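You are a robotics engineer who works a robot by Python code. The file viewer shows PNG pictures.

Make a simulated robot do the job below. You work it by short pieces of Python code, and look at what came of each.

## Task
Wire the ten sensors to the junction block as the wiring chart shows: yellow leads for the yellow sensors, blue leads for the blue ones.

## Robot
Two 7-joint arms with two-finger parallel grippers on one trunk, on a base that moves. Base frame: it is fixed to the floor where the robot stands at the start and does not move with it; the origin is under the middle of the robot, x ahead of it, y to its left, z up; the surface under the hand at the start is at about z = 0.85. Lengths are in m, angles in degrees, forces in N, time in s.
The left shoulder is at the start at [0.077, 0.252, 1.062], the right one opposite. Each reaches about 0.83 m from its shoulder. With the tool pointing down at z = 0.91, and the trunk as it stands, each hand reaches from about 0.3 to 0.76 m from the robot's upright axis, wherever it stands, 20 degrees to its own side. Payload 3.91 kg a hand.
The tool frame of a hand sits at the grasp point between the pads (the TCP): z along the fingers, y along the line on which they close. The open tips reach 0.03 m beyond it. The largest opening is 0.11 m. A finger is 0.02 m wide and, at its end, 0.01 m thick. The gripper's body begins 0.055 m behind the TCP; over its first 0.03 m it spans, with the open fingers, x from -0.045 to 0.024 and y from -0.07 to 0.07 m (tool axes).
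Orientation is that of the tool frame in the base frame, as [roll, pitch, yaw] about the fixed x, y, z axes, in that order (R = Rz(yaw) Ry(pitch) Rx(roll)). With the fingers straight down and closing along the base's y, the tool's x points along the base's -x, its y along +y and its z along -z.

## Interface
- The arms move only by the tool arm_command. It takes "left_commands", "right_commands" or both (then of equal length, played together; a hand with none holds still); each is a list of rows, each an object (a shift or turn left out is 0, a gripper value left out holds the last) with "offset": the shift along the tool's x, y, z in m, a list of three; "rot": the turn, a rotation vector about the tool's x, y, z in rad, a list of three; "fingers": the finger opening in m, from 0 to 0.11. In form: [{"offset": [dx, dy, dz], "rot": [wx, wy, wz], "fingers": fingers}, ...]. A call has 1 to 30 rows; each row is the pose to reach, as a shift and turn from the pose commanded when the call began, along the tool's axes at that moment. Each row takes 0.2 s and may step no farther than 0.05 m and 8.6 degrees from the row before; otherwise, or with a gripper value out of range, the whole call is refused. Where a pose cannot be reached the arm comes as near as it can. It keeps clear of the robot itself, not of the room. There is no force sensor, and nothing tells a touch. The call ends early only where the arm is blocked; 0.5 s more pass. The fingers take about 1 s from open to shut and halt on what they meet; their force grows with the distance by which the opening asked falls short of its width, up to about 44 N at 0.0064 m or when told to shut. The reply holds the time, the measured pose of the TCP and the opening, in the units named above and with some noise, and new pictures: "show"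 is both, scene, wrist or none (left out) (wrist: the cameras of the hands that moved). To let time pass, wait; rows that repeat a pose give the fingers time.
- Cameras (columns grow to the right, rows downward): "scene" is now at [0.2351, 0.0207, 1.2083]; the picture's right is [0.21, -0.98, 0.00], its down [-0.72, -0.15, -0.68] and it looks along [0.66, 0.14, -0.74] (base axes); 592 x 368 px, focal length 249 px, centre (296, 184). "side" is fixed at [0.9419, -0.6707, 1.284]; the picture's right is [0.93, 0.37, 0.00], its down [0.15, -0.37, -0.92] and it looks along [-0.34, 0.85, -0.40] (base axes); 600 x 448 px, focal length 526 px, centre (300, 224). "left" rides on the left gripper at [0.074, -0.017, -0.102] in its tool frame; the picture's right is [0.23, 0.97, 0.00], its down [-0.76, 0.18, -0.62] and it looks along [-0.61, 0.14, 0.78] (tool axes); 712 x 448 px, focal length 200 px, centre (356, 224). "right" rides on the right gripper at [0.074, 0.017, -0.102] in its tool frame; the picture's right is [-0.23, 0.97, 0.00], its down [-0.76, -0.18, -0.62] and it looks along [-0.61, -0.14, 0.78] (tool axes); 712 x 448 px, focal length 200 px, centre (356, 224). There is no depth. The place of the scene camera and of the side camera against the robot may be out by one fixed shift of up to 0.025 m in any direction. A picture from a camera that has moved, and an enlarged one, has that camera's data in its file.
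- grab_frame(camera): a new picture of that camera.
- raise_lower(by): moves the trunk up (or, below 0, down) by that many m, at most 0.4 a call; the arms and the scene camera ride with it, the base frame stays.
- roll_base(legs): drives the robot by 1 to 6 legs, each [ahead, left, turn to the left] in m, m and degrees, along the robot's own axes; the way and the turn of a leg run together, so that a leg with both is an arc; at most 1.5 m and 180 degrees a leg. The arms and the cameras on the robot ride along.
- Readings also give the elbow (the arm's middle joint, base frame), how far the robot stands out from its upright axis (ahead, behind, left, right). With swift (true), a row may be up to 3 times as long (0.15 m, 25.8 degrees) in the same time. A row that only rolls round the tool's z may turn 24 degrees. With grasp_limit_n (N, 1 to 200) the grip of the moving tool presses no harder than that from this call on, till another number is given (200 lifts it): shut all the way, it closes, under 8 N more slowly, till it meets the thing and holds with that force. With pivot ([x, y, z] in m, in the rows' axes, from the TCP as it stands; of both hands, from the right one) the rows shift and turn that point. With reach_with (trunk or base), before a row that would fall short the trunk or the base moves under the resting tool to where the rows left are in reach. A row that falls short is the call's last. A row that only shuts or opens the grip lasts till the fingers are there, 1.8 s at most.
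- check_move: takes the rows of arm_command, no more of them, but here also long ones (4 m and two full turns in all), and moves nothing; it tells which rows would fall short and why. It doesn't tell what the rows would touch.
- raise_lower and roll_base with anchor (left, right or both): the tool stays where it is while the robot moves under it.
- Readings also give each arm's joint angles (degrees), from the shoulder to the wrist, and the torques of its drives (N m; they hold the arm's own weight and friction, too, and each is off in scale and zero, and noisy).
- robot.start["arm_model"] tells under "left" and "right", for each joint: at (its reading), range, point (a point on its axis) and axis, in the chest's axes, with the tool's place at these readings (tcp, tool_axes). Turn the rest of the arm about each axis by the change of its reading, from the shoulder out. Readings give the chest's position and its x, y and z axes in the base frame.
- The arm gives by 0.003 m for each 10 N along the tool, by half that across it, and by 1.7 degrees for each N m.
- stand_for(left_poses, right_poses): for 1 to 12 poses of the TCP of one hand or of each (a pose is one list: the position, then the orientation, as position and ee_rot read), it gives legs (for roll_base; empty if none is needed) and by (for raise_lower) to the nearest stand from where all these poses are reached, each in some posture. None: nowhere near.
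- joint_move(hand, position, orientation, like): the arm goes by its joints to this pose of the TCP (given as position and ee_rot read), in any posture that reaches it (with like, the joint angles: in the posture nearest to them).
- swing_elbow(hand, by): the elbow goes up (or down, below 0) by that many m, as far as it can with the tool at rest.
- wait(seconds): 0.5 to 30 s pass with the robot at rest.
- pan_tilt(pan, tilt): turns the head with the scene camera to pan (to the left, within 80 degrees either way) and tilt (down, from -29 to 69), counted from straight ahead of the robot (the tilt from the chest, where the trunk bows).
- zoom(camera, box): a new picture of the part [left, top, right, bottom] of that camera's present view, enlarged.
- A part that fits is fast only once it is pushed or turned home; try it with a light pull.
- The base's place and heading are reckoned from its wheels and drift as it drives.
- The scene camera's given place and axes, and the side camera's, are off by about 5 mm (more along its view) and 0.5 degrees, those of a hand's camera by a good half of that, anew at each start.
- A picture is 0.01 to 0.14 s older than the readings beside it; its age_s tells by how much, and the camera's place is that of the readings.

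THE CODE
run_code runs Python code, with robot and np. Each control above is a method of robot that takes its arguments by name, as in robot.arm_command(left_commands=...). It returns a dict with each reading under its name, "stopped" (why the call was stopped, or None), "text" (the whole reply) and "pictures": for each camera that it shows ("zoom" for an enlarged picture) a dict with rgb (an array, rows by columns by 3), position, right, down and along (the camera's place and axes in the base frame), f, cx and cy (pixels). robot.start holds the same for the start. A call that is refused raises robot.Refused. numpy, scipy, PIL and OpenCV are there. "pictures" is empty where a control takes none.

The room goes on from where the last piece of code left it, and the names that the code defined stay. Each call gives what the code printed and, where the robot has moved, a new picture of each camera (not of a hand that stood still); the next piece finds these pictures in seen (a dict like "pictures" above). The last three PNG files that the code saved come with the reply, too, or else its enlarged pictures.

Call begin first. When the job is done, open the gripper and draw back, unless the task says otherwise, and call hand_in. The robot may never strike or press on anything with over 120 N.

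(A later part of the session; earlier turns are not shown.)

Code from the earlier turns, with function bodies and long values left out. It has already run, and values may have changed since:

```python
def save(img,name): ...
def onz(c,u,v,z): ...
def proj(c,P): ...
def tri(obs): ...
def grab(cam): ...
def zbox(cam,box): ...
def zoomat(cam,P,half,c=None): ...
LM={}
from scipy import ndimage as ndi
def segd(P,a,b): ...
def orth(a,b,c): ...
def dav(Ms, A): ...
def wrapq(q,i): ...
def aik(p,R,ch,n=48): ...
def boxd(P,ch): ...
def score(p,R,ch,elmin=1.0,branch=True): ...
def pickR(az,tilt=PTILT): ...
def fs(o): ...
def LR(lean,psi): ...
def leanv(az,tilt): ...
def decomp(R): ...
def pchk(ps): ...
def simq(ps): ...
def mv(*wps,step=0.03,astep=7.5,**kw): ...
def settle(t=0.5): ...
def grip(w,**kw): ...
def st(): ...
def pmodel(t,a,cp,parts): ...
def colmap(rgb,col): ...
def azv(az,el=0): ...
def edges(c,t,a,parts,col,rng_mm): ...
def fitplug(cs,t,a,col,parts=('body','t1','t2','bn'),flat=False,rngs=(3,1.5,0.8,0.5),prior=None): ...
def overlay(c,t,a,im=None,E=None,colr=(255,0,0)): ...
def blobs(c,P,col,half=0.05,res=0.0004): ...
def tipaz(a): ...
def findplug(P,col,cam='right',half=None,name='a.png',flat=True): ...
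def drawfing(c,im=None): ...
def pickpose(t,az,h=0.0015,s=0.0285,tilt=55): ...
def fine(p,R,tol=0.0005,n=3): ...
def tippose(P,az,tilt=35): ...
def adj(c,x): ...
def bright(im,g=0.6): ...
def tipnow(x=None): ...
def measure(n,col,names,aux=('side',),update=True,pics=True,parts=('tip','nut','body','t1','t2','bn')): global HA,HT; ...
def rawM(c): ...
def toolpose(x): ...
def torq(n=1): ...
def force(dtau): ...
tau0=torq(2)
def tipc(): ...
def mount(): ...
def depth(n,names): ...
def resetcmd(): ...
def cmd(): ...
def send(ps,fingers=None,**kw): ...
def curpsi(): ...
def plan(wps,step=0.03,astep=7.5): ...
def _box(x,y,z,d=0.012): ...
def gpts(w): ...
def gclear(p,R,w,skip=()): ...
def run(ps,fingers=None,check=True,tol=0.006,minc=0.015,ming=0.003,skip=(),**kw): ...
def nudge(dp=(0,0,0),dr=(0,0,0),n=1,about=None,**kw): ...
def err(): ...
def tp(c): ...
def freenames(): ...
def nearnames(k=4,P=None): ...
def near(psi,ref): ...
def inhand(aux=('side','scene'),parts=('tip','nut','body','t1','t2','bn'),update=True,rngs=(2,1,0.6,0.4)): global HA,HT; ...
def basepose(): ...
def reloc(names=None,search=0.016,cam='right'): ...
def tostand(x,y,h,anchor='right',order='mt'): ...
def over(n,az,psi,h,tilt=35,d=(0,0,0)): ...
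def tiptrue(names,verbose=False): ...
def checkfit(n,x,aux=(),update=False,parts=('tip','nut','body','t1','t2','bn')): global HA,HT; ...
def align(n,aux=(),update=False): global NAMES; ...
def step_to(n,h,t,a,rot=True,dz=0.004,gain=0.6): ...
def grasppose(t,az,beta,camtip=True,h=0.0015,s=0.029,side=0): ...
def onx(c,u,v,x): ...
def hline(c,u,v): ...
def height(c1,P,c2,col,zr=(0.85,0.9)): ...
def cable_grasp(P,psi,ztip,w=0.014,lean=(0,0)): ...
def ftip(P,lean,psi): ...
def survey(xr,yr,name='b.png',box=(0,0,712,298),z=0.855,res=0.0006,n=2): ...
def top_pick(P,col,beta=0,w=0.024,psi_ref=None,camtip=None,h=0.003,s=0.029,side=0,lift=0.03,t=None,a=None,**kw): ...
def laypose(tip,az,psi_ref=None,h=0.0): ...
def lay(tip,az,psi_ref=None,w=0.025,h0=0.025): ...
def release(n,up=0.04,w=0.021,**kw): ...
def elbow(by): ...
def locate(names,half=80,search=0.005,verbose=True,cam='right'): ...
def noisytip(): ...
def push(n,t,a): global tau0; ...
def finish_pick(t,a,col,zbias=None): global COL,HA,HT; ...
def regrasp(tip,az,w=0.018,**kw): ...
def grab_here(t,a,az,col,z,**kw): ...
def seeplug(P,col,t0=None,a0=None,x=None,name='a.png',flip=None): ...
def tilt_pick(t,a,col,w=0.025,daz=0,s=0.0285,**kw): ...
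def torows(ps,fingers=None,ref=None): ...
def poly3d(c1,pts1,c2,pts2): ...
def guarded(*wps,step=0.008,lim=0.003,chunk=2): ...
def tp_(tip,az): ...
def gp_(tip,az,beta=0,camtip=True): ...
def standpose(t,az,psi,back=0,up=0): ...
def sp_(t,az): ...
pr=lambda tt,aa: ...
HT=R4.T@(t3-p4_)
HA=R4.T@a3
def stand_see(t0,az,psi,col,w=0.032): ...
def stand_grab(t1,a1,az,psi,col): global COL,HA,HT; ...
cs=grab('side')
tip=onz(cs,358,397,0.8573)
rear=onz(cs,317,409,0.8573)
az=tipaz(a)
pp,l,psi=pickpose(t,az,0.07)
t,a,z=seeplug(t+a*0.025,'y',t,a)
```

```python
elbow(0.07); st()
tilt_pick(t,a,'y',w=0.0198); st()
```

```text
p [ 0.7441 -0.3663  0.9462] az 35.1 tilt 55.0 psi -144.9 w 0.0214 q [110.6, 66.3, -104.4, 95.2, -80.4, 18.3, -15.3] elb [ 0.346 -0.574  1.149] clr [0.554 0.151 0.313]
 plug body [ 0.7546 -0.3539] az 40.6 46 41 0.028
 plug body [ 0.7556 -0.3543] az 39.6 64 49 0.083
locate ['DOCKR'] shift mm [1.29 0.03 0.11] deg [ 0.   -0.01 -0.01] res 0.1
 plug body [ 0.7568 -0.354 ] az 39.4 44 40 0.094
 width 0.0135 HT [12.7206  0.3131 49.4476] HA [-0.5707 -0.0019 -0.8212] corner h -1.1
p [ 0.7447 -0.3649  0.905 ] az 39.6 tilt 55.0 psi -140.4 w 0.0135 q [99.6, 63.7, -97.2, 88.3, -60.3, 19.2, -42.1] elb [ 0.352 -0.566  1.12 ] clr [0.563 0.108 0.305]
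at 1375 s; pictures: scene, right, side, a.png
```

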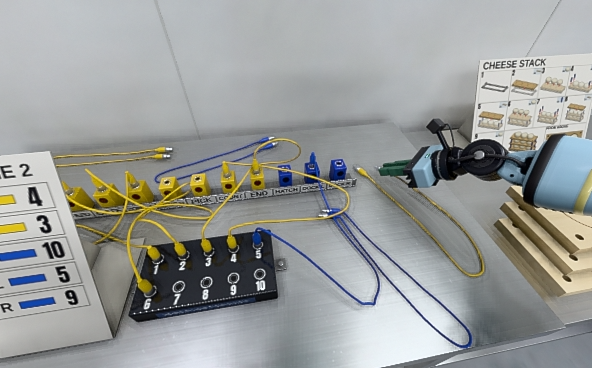

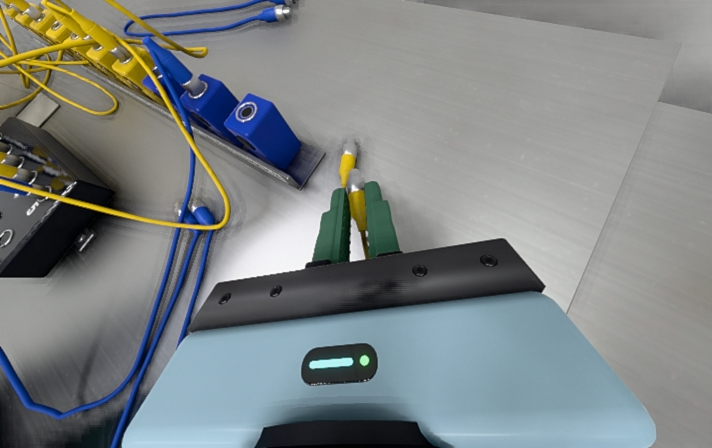

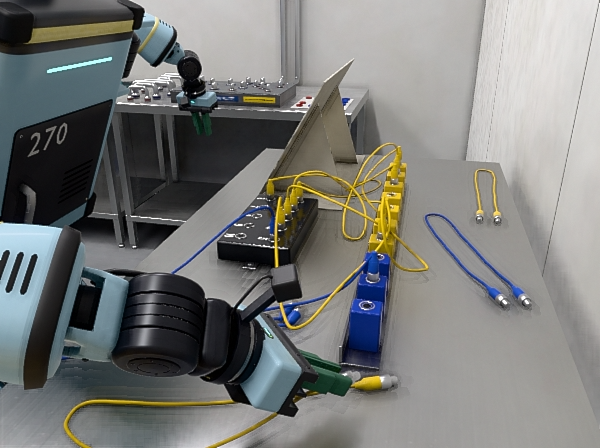

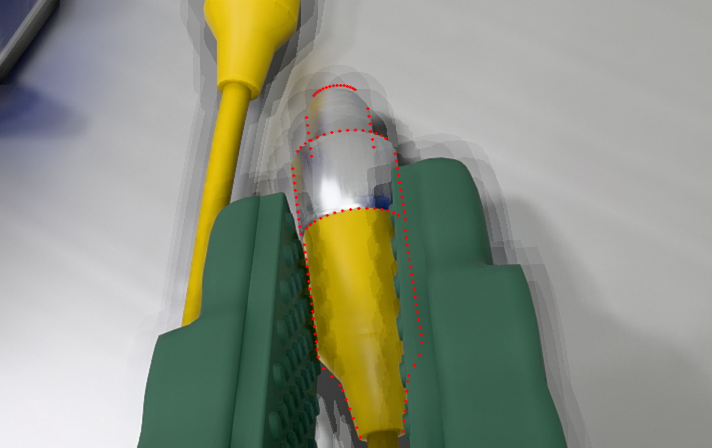

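```python
mv(([0.73,-0.35,1.10],leanv(30,55),-140),([0.72,-0.33,1.35],leanv(20,70),-140),([0.72,-0.31,1.46],leanv(15,82),-140),step=0.015); settle(1)
mv(([0.72,-0.31,1.57],leanv(10,88),-140),step=0.008); settle(1); st()
```

```text
p [ 0.7186 -0.3093  1.5692] az 10.0 tilt 88.0 psi -140.0 w 0.0135 q [154.0, 42.7, -74.8, 77.3, -111.8, 59.8, 2.2] elb [ 0.38  -0.483  1.346] clr [0.576 0.426 0.392]
at 1389 s; pictures: scene, right, side
```

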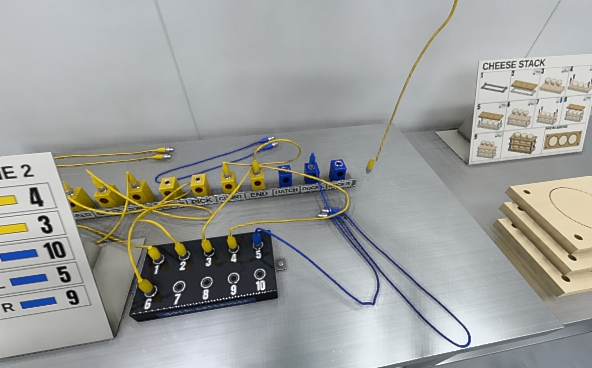

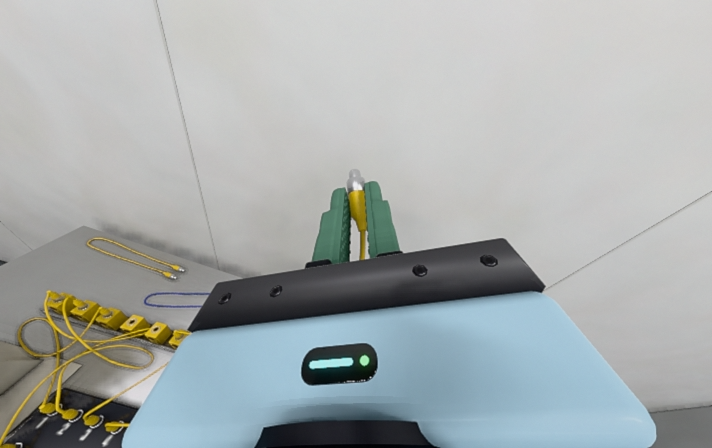

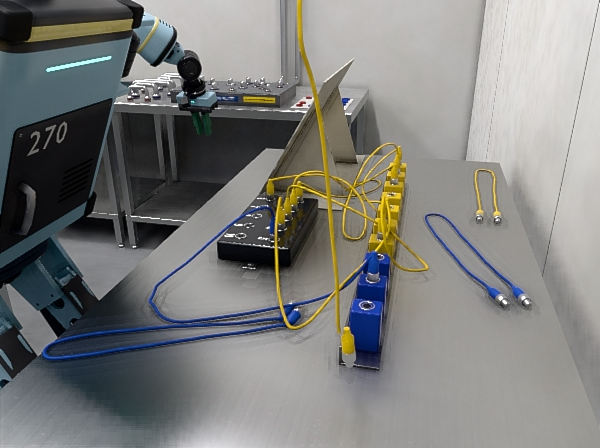

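```python
mv(([0.70,-0.29,1.58],leanv(10,88),-25),astep=5); settle(10)
def hang(col,guess,n=4,dt=0.5):
    out=[]
    for i in range(n):
        obs=[]
        for cam in ('side','scene'):
            z=zoomat(cam,guess,90 if cam=='side' else 60)
            k=max(5,int(0.0085*z['f']/((guess-z['position'])@z['along']))); m=ndi.binary_opening(colmap(z['rgb'],col)>0.35,np.ones((k,k))); lab,nn=ndi.label(m); uv=proj(z,guess)
            cs_=[np.array(ndi.center_of_mass(lab==j)[::-1])+.5 for j in range(1,nn+1)]
            obs.append([(z,*c) for c in cs_])
        best=None
        for o1 in obs[0]:
            for o2 in obs[1]:
                P,r=tri([o1,o2]); s=r[0]*5+np.linalg.norm(P-guess)
                if best is None or s<best[0]: best=(s,P,r)
        if best: out.append(best[1]); print(best[1].round(3),best[2])
        settle(dt)
    return np.mean(out,0)
Ph=hang('y',np.array([0.70,-0.34,0.97])); print(Ph); st()
```

```text
[ 0.68  -0.338  0.966] [0.0101, 0.0101]
[ 0.683 -0.334  0.969] [0.0119, 0.0119]
[ 0.685 -0.327  0.971] [0.0024, 0.0024]
[ 0.673 -0.318  0.969] [0.008, 0.008]
[ 0.68   -0.3294  0.9687]
p [ 0.6981 -0.2877  1.5801] az 10.0 tilt 88.0 psi -25.0 w 0.0135 q [154.9, 40.6, -71.4, 78.5, -113.5, 64.4, -110.8] elb [ 0.384 -0.473  1.352] clr [0.574 0.431 0.412]
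at 1414 s; pictures: scene, right, side, 3170_zoom.png, 3173_zoom.png, 3175_zoom.png
```

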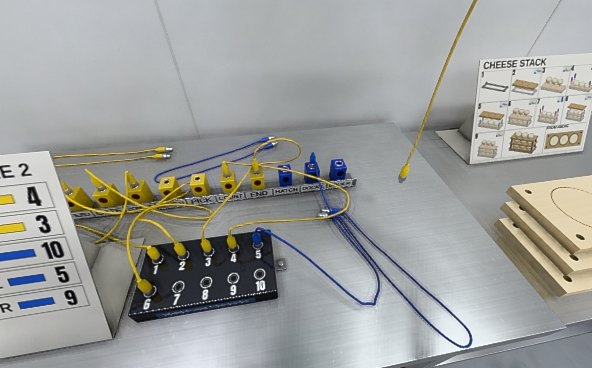

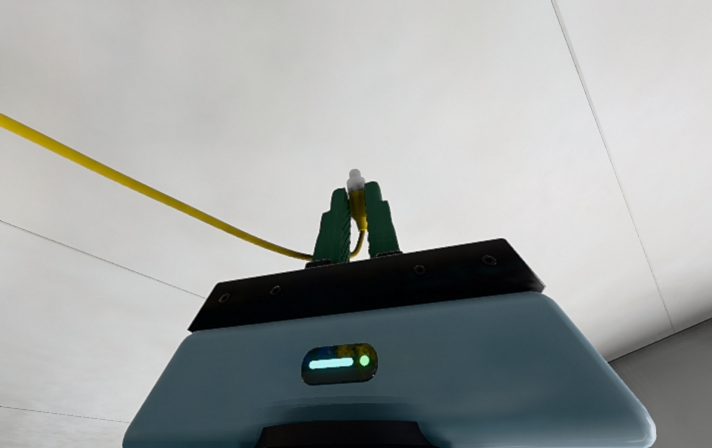

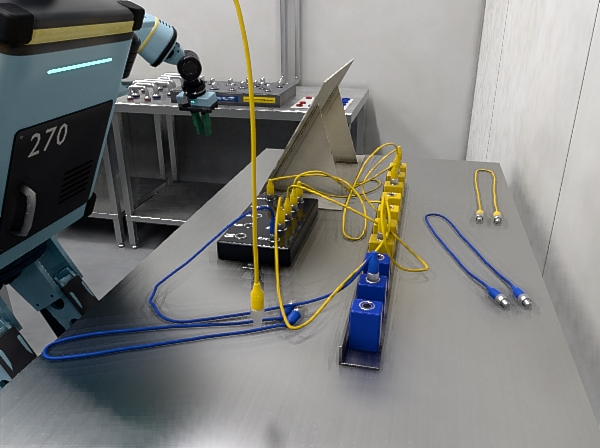

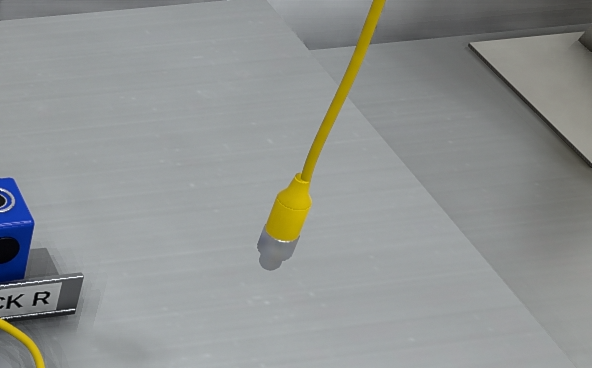

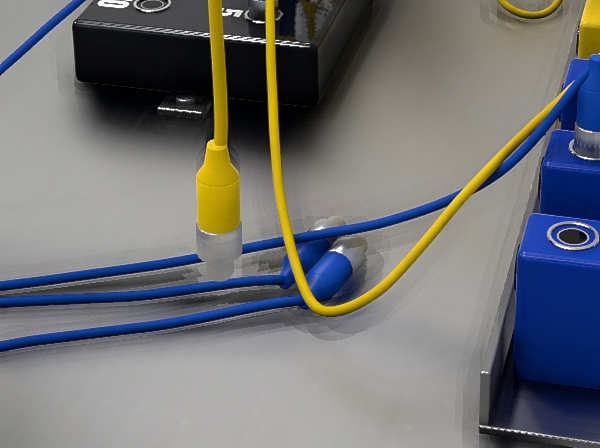

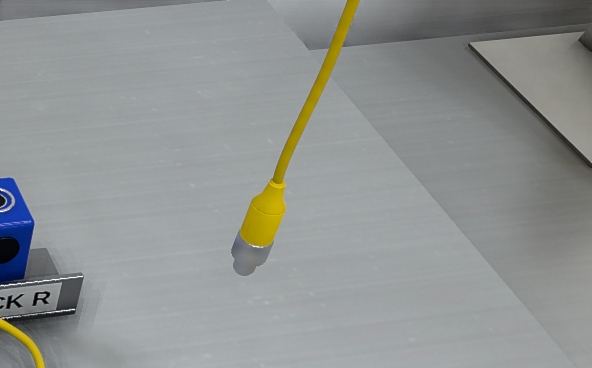

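```python
mv(([0.70,-0.295,1.50],leanv(10,86),-25),step=0.004); settle(2)
mv(([0.69,-0.29,1.488],leanv(10,86),-25),([0.655,-0.27,1.45],leanv(10,80),-25),([0.61,-0.20,1.36],leanv(12,68),-20),([0.58,-0.10,1.25],leanv(15,50),-8),step=0.01); settle(); 
save(bright(zbox('side',[200,300,400,448])['rgb']),'b.png')
tostand(0.04,0.11,0); st()
```

```text
base [0.041 0.106 0.284] None
p [ 0.5799 -0.1022  1.2492] az 14.6 tilt 50.1 psi -8.0 w 0.0135 q [136.9, 52.9, -80.8, 114.5, -103.5, 76.1, -106.5] elb [ 0.302 -0.395  1.261] clr [0.324 0.34  0.502]
at 1437 s; pictures: scene, right, left, side, b.png
```

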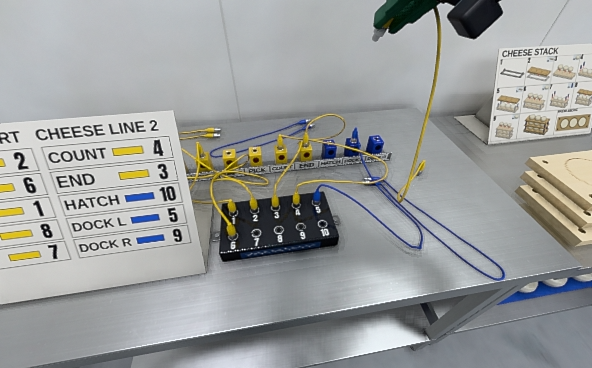

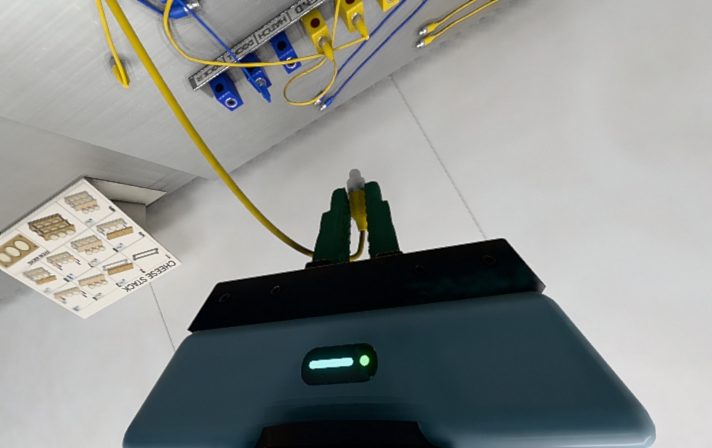

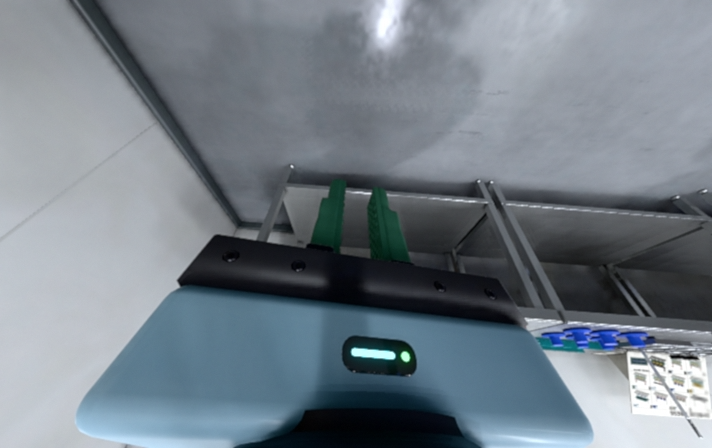

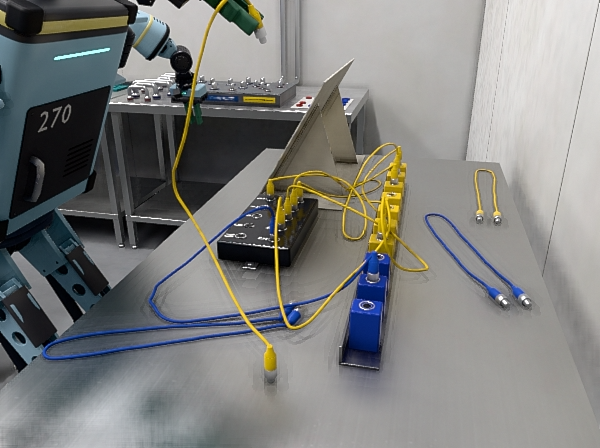

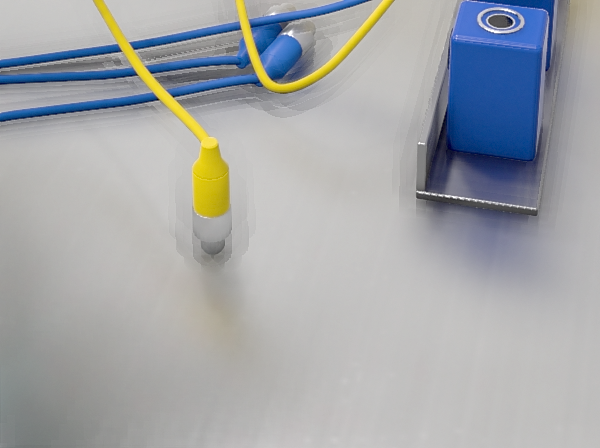

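```python
mv(over('p7',25,25,0.15,d=(0,-0.05,0)),over('p7',25,25,0.06),step=0.012); settle(); reloc(['p7','p8','p9','p10'])
mv(over('p7',25,25,0.018),step=0.01); t,a=align('p7',aux=('side',),update=True); print(HT*1000,HA); st()
```

```text
reloc ['p7', 'p8', 'p9', 'p10'] [-2.   0.  -1.1] [-0.    0.02  0.09] res 0.02 base [0.039 0.105 0.376]
locate ['p7', 'p8', 'p9', 'p10'] shift mm [ 0.42  1.49 -0.99] deg [ 0.03 -0.01 -0.05] res 1.1
 fit 106 63 0.178 change mm [ 0.79 -0.47 -0.1 ] tip-socket [ 0.6  -0.3  16.93] lean [-1.1  0.6]
 at [0.73 0.05 9.22] [-0.1 -0. ] ['p7', 'p8', 'p9', 'p10']
 at [1.2  0.39 3.94] [-0.2 -0. ] ['p7', 'p8', 'p9', 'p10']
 fit 94 64 0.127 change mm [-0.01  0.66 -0.06] tip-socket [1.19 1.04 3.88] lean [-0.2 -0.9]
[12.3533 -0.4498 49.8263] [-0.5648  0.0174 -0.825 ]
p [0.5182 0.1081 0.9377] az 26.5 tilt 34.3 psi 24.7 w 0.0135 q [114.0, 22.0, -101.9, 115.8, -129.9, 68.9, -100.5] elb [ 0.415 -0.244  1.155] clr [0.082 0.189 0.516]
at 1449 s; pictures: scene, right, side, m.png
```

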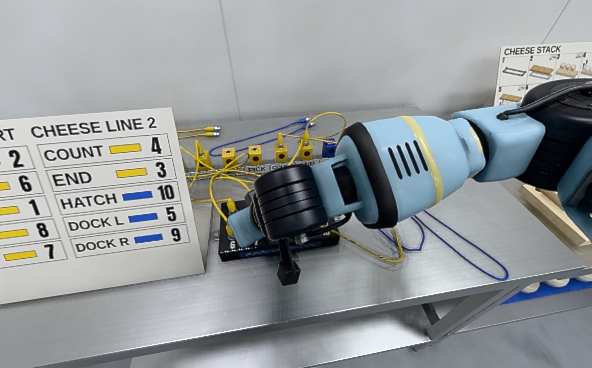

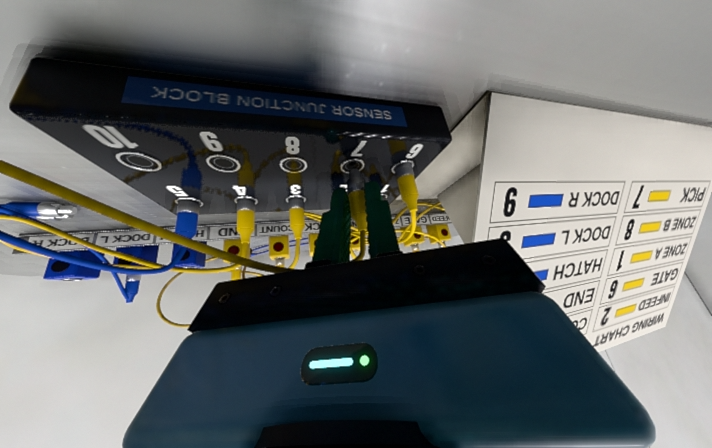

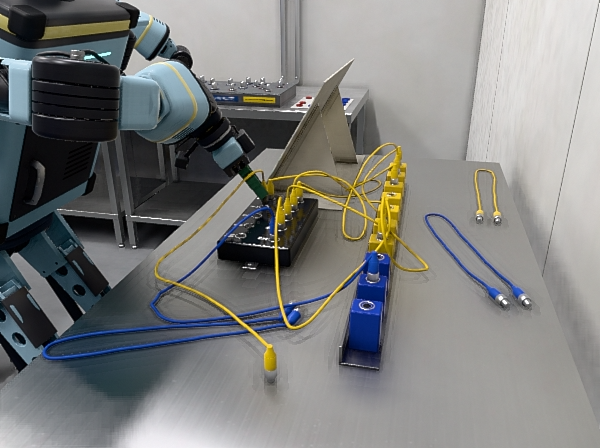

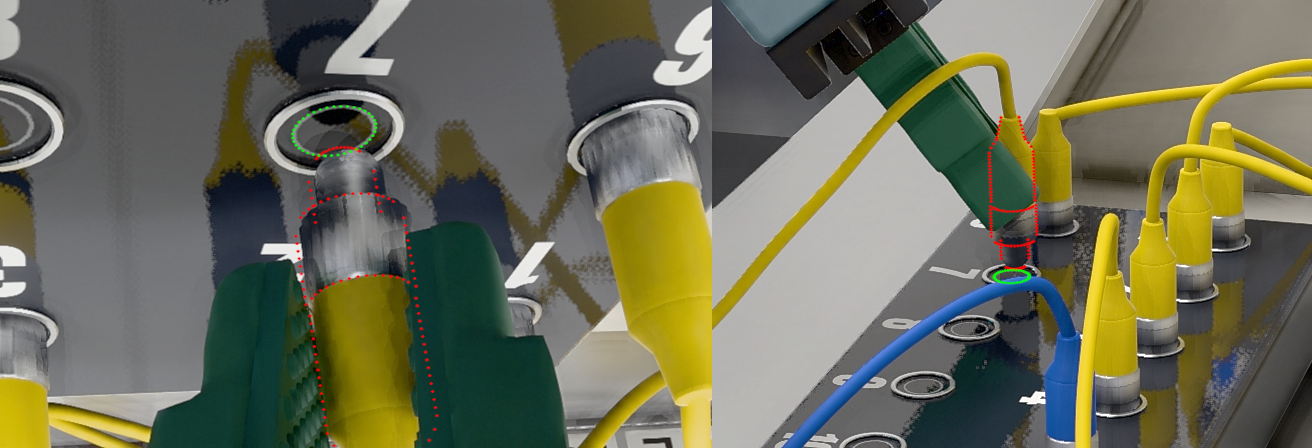

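```python
HT[1]=0.0003; HA[1]=-0.002; HA/=np.linalg.norm(HA)
t,a,x,got=tiptrue(NAMES); print((t-LM['p7'])*1000,np.degrees(a[:2]))
step_to('p7',0.004,t,a,rot=True,gain=0.8); settle(); t,a,x,got=tiptrue(NAMES); print((t-LM['p7'])*1000,np.degrees(a[:2]))
t,a=checkfit('p7',x,('side',),False)
```

```text
[0.877  1.065  3.9527] [ 0.2645 -1.0323]
[-1.2929 -0.1452  3.6718] [ 0.5066 -0.0229]
 fit 102 64 0.177 change mm [ 0.28  0.05 -0.04] tip-socket [-1.01 -0.09  3.63] lean [-0.  -0.1]
at 1451 s; pictures: scene, side, m.png
```

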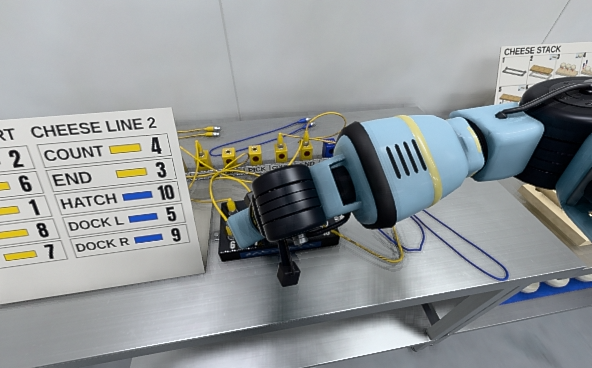

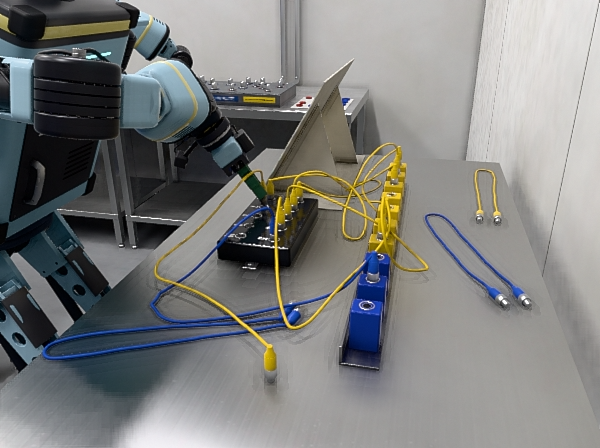

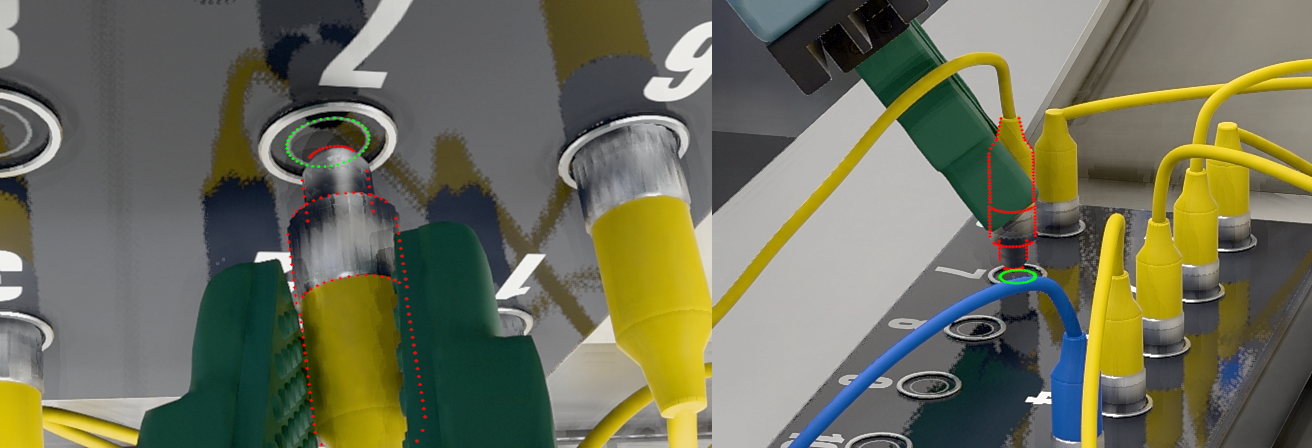

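```python
push('p7',t,a); release('p7',up=0.07); st()
```

```text
enter [-0.12 -0.19 -3.38] F [ 1.5 -2.5  6.5] 3
 cmd -11.2 [-0.09 -0.17 -5.26] F [-0.5 -5.3  9.8] 3
 cmd -15.4 [-0.11 -0.16 -9.78] F [ 0.5 -2.5  9.6] 3
 cmd -19.6 [ 0.01 -0.15 -9.87] F [-0.6 -4.9 18.1] 3
 pull [ 0.11 -0.19 -8.94] F [-0.7 -3.5 -8.1]
Traceback (most recent call last):
  File "code194", line 2, in <module>
    push('p7',t,a); release('p7',up=0.07); st()
    ~~~~^^^^^^^^^^
  File "code73", line 22, in push
    if d[2]>dh+(0.8 if k>1 else 1.6): raise RuntimeError('came up in the pull')
                                      ^^^^^^^^^^^^^^^^^^^^^^^^^^^^^^^^^^^^^^^^^
RuntimeError: came up in the pull
at 1461 s; pictures: scene, right, side, 3291_zoom.png, 3292_zoom.png, 3293_zoom.png
```

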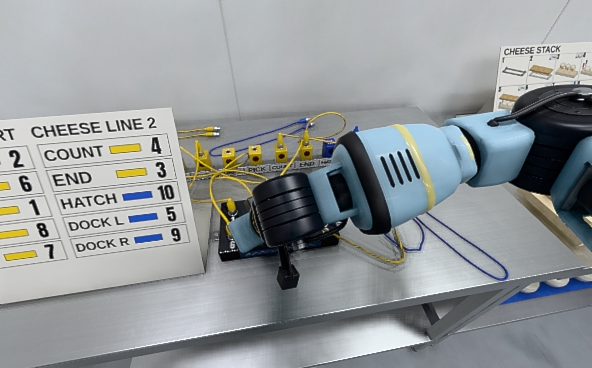

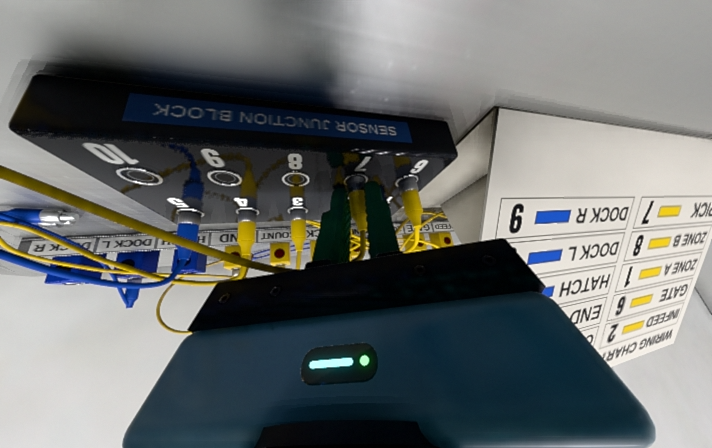

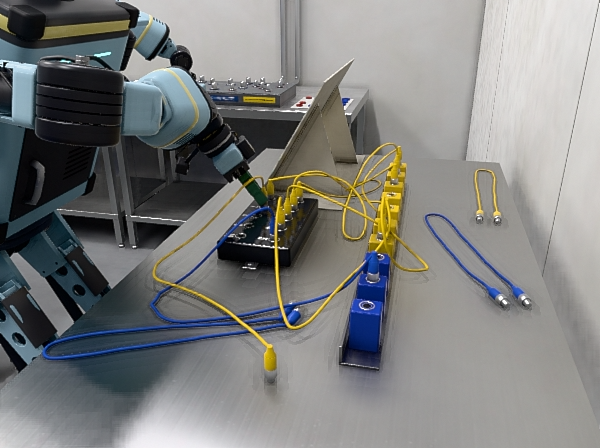

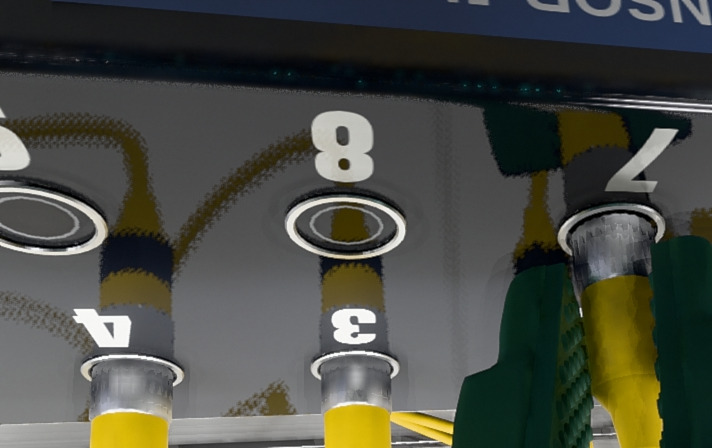

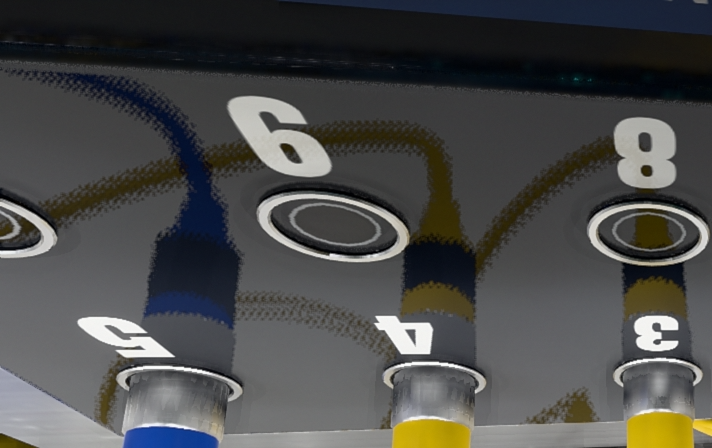

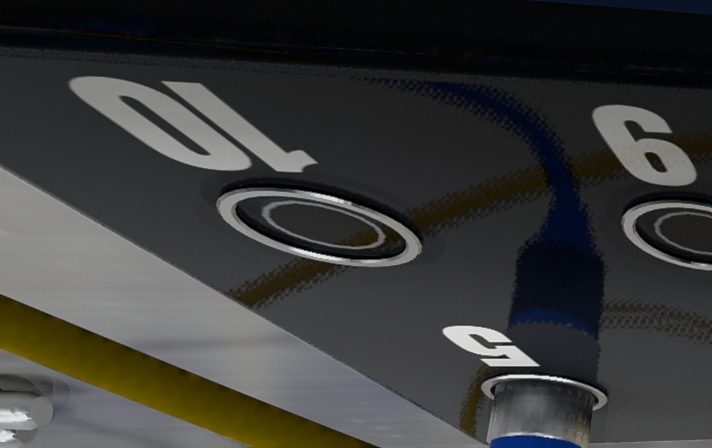

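```python
def dep_(n):
    t_,a_,x,got=tiptrue([k for k in NAMES if k!=n]); return ((t_-LM[n])*1000).round(2),force(torq()-tau0).round(1)
print(dep_('p7'))
nudge([0,0,-0.009],n=4); print(dep_('p7'))
nudge([0,0,0.0105],n=4); print(dep_('p7'))
nudge([0,0,-0.004],n=2); print(dep_('p7'))
```

```text
(array([-0.14, -0.16, -8.81]), array([-1.7, -2.3, -0.4]))
(array([-0.04, -0.09, -9.76]), array([-2.8, -7.5, 15.8]))
(array([-0.27, -0.11, -9.71]), array([-0.1, -5. , -3.9]))
(array([-0.02, -0.13, -9.87]), array([-0.5, -5.8,  1.4]))
at 1465 s; pictures: scene, side, 3319_zoom.png, 3320_zoom.png, 3321_zoom.png
```

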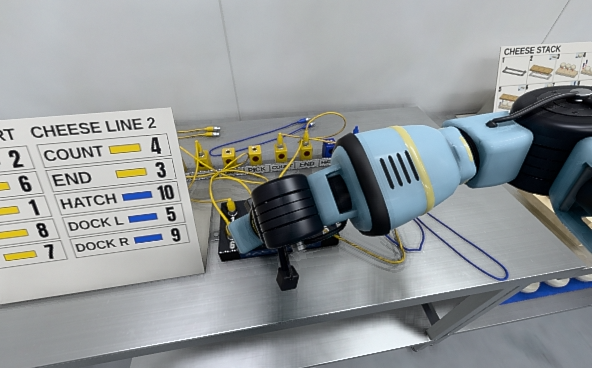

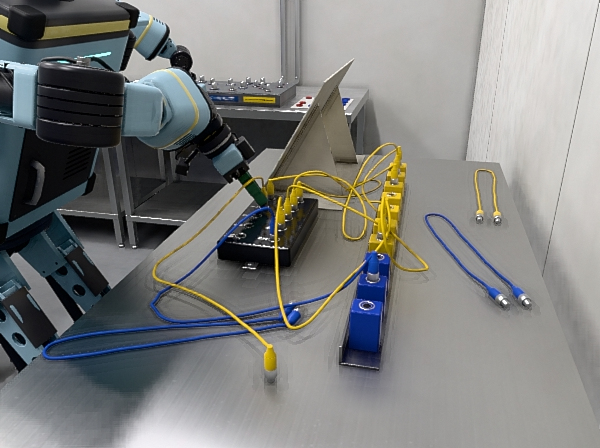

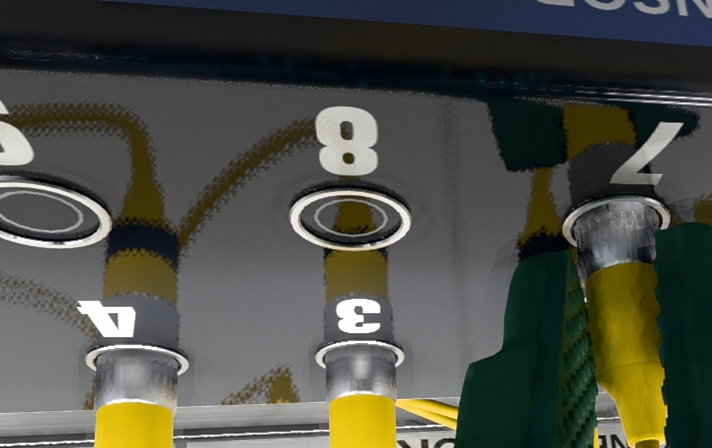

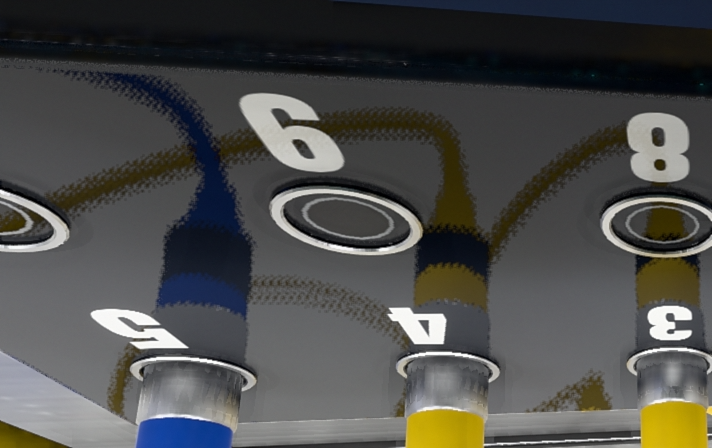

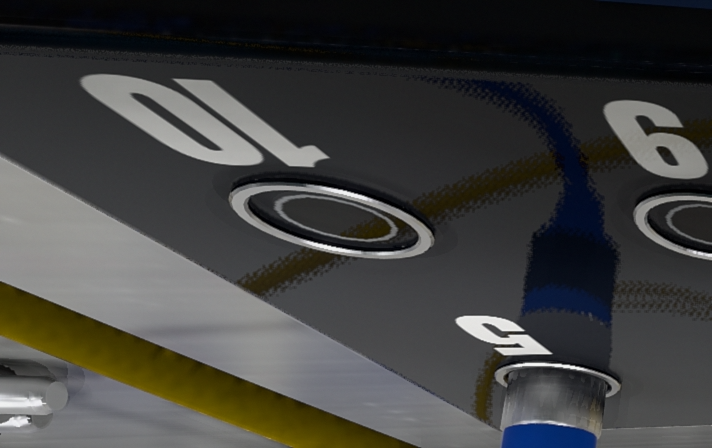

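```python
def push(n,t,a):
    global tau0
    tau0=torq(2); names=[k for k in NAMES if k!=n]; off=(t-noisytip())*0.6
    def dep():
        if names:
            t_,a_,x,got=tiptrue(names)
            if got: return (t_-LM[n])*1000,len(got)
        return (noisytip()+off-LM[n])*1000,0
    step_to(n,-0.002,t,a,rot=False,dz=0.002); nudge([0,0,-0.005],n=3); F=force(torq()-tau0); d,k=dep(); hc=-7
    print(' enter',d.round(2),'F',F.round(1),k)
    if d[2]>-1.8: nudge([0,0,0.011],n=3); raise RuntimeError('did not enter')
    while True:
        nudge([0,0,-0.0042],n=3); hc-=4.2; F=force(torq()-tau0); d,k=dep()
        print(' cmd %.1f'%hc,d.round(2),'F',F.round(1),k)
        if d[2]<(-9.0 if k else -8.3) and d[2]-hc>7.5: break
        if d[2]-hc>16 or F[2]>32: nudge([0,0,(d[2]-hc)/1000],n=3); raise RuntimeError('does not go home')
    dh=d[2]; nudge([0,0,(-9.8-hc)/1000+0.0015],n=4); F=force(torq()-tau0); d,k=dep()
    print(' pull',d.round(2),'F',F.round(1)); up=d[2]>dh+(0.8 if k>1 else 1.6)
    nudge([0,0,-0.0095],n=3); nudge([0,0,0.007],n=3); d,k=dep(); print(' end',d.round(2))
    if up: raise RuntimeError('came up in the pull')
    settle(); save(bright(zoomat('right',LM[n]+[0,0,0.01],60)['rgb'],0.7),'m.png')
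release('p7',up=0.08)
mv(([0.50,0.0,1.12],leanv(20,28),0),([0.56,-0.18,1.13],leanv(40,15),-130))
tostand(0.14,-0.02,0)
cs=grab('side'); save(bright(zbox('side',[140,270,360,430])['rgb']),'b.png')
ts=onz(cs,270,346,0.903); print(ts); ts[2]=0.849
mv(([0.64,-0.30,1.10],leanv(60,15),-230),([0.68,-0.36,1.03],leanv(75,30),-280)); st()
```

```text
base [ 0.141 -0.018  0.476] None
[ 0.6787 -0.3302  0.903 ]
p [ 0.6803 -0.36    1.0294] az 75.0 tilt 30.0 psi -280.0 w 0.0213 q [116.1, 64.7, -85.3, 90.1, -66.3, 76.3, 124.0] elb [ 0.367 -0.556  1.164] clr [0.553 0.243 0.322]
at 1484 s; pictures: scene, right, left, side, b.png
```

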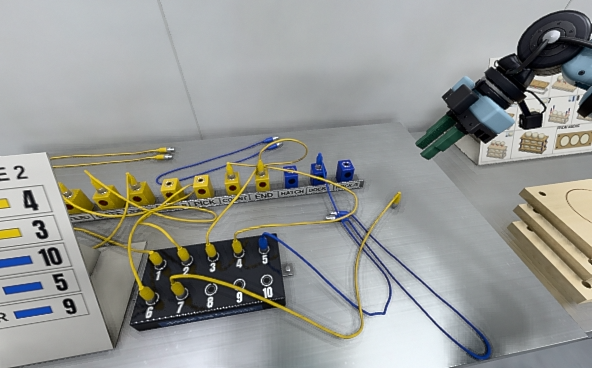

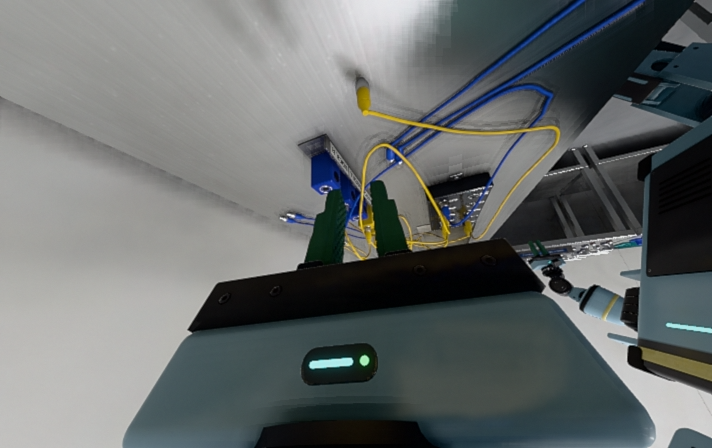

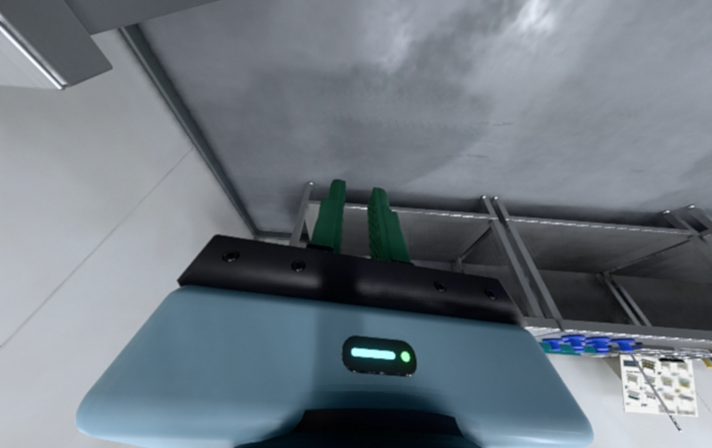

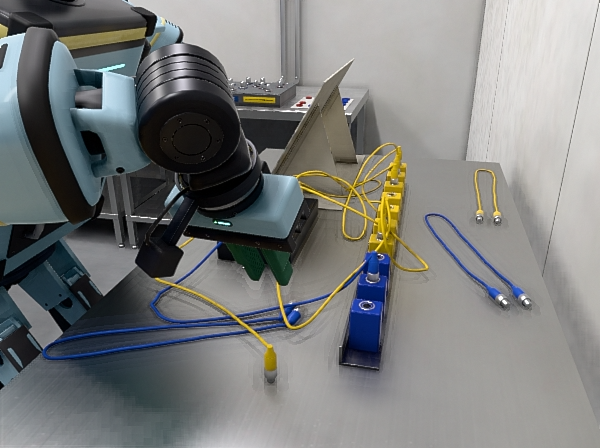

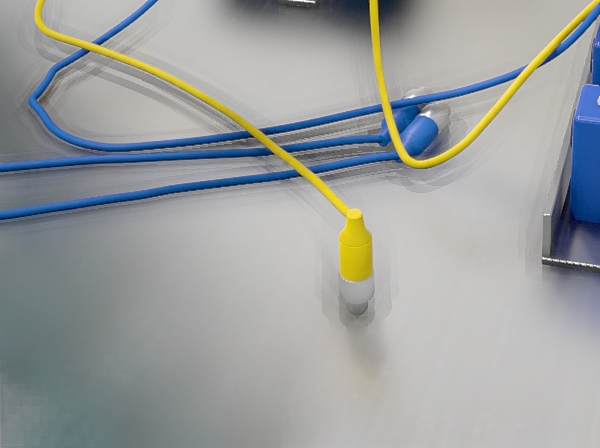

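```python
t1,a1=stand_see(ts,82,-278,'y'); st()
stand_grab(t1,a1,82,-278,'y')
mv(([0.67,-0.30,1.06],leanv(75,25),-275),([0.66,-0.18,1.20],leanv(30,12),-265),step=0.015); settle(); st()
```

```text
Traceback (most recent call last):
  File "code197", line 2, in <module>
    t1,a1=stand_see(ts,82,-278,'y'); st()
          ~~~~~~~~~^^^^^^^^^^^^^^^^
  File "code173", line 8, in stand_see
    mv(standpose(t0,az,psi,0.04,0.05),standpose(t0,az,psi,0.04,0.005),step=0.015); settle()
    ~~^^^^^^^^^^^^^^^^^^^^^^^^^^^^^^^^^^^^^^^^^^^^^^^^^^^^^^^^^^^^^^^^^^^^^^^^^^^
  File "code27", line 50, in mv
    def mv(*wps,step=0.03,astep=7.5,**kw): run(plan(wps,step,astep),**kw)
                                           ~~~^^^^^^^^^^^^^^^^^^^^^^^^^^^
  File "code37", line 47, in run
    if g[0]<ming: raise RuntimeError('GRIPPER CLEARANCE %s %s'%g)
                  ^^^^^^^^^^^^^^^^^^^^^^^^^^^^^^^^^^^^^^^^^^^^^^^
RuntimeError: GRIPPER CLEARANCE 0.0 stack
at 1486 s; pictures: scene, right, side, 3343_zoom.png
```

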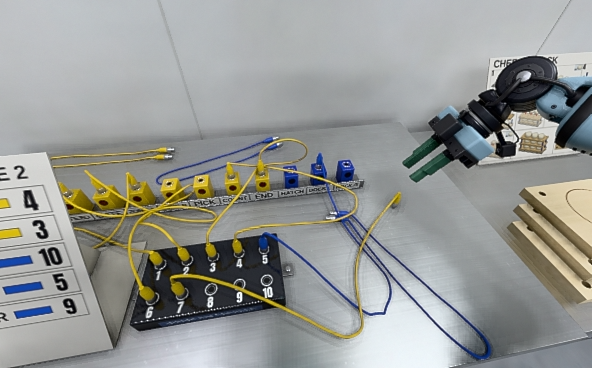

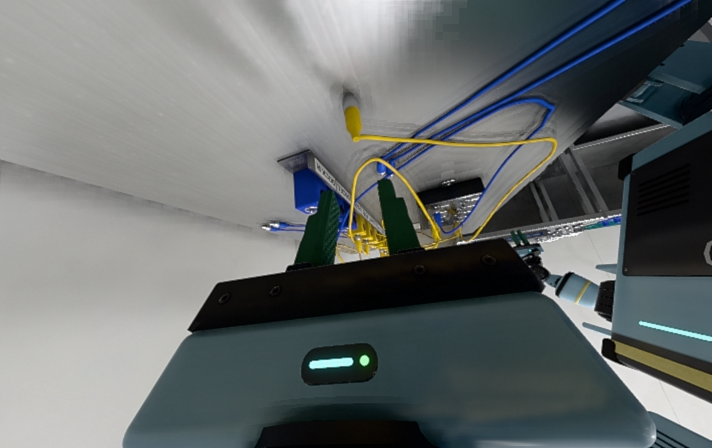

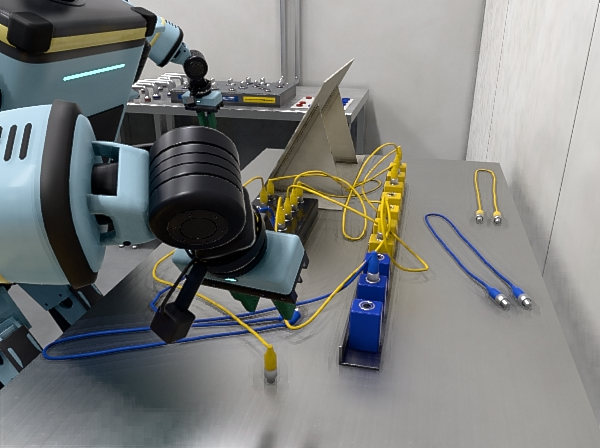

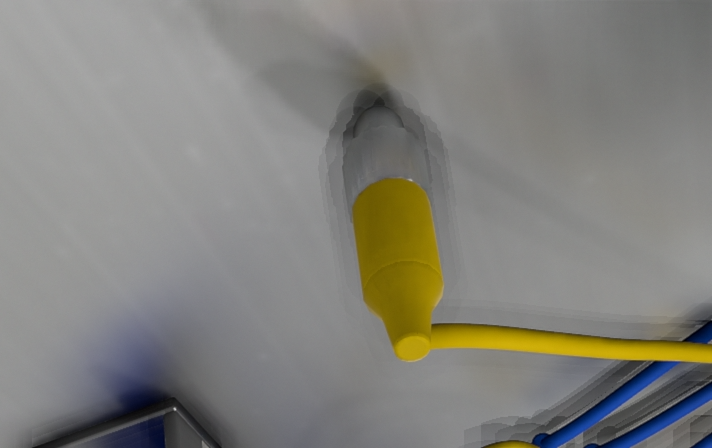

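```python
for az in (90,100,110):
    p,l,psi=standpose(ts,az,az-360,0.04,0.0); print(az,gclear(p,LR(l,psi),0.032))
t1,a1=stand_see(ts,105,-255,'y'); st()
stand_grab(t1,a1,105,-255,'y')
mv(([0.67,-0.30,1.06],leanv(85,25),-255),([0.66,-0.18,1.20],leanv(30,12),-255),step=0.015); settle(); st()
```

```text
90 (0.0, 'stack')
100 (0.0081, 'stack')
110 (0.0441, 'stack')
 centroid [ 0.6731 -0.3277  0.8827] [0.0008, 0.0008]
 standing [ 0.672  -0.3264  0.8484] [ 0.0037 -0.0013  1.    ] 81 62 0.036
p [ 0.6941 -0.3872  0.9011] az 105.0 tilt 35.0 psi -255.0 w 0.0322 q [101.0, 52.7, -84.4, 62.5, -60.0, 85.6, 80.8] elb [ 0.416 -0.512  1.107] clr [0.556 0.151 0.287]
 near [ 0.672  -0.3264  0.849 ] [ 0.0012 -0.0007  1.    ] 61 50 0.056
 width 0.0133 HT [11.2987  0.3443 50.3549] [-0.5705 -0.0027 -0.8213] 43 35 0.056
p [ 0.6591 -0.1805  1.1999] az 30.0 tilt 12.0 psi -255.0 w 0.0132 q [139.4, 35.7, -84.7, 91.6, -74.8, 97.8, 134.4] elb [ 0.457 -0.437  1.278] clr [0.381 0.359 0.348]
at 1503 s; pictures: scene, right, side, a.png
```

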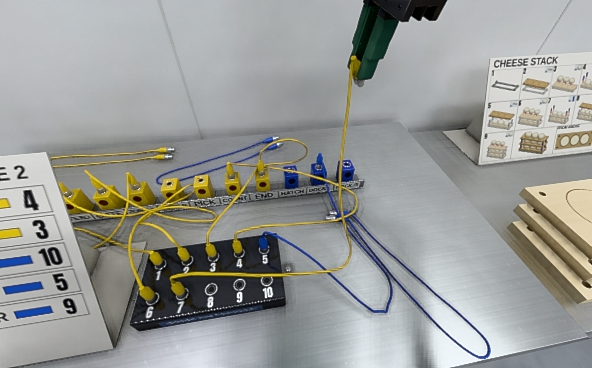

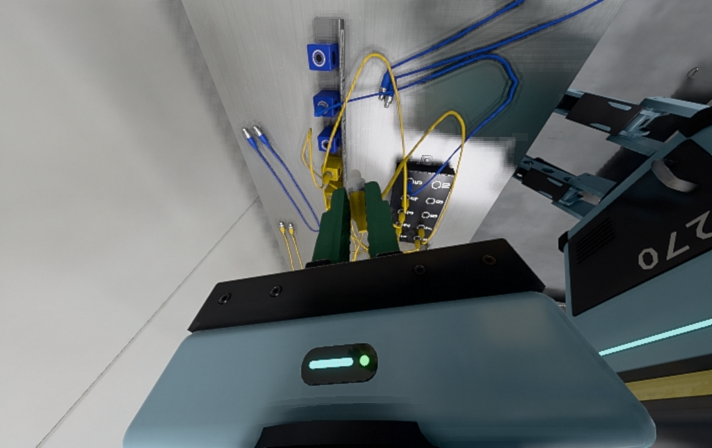

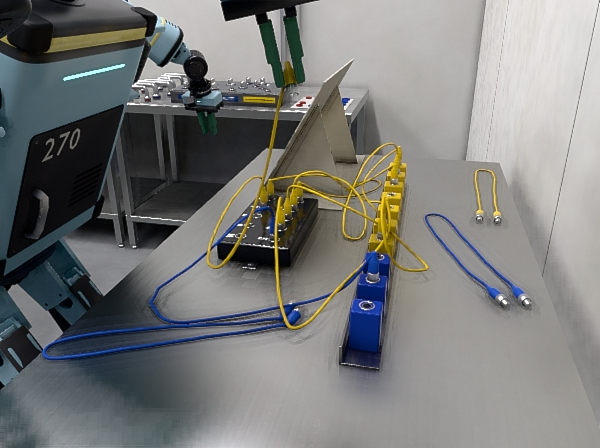

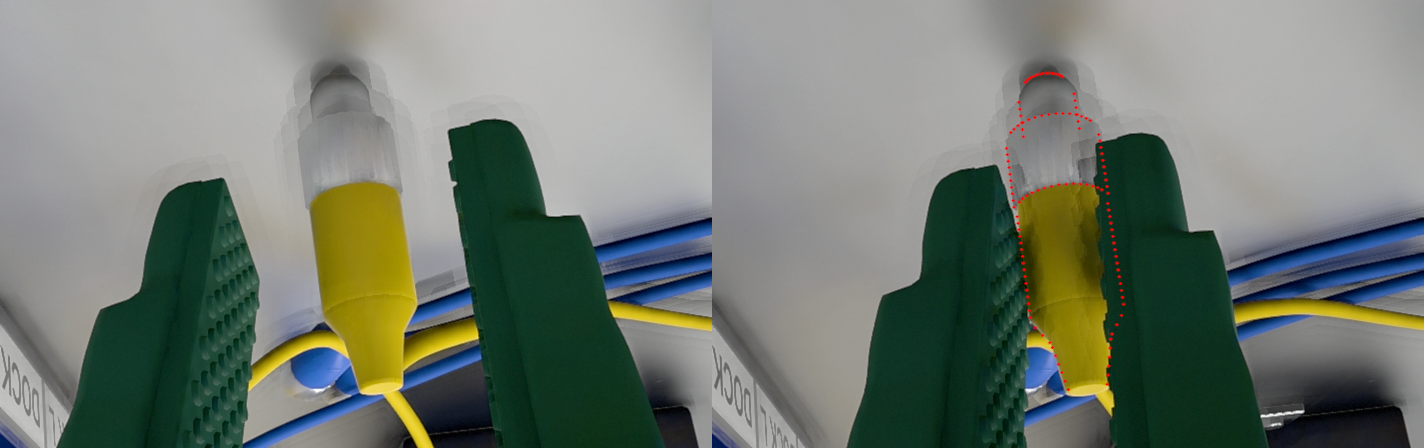

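```python
mv(([0.67,-0.14,1.21],leanv(20,10),-130),([0.68,-0.10,1.21],leanv(15,15),5)); settle()
mv(([0.70,-0.03,1.36],leanv(15,55),5),step=0.015)
tostand(0.19,0.07,0)
mv(([0.80,0.075,1.36],leanv(20,58),10),step=0.012); settle(); st()
```

```text
base [0.184 0.071 0.476] None
p [0.7988 0.0754 1.3598] az 20.0 tilt 58.0 psi 10.0 w 0.0132 q [141.5, 12.6, -73.7, 75.3, -111.4, 76.5, -123.4] elb [ 0.539 -0.226  1.312] clr [0.257 0.393 0.272]
at 1522 s; pictures: scene, right, left, side
```

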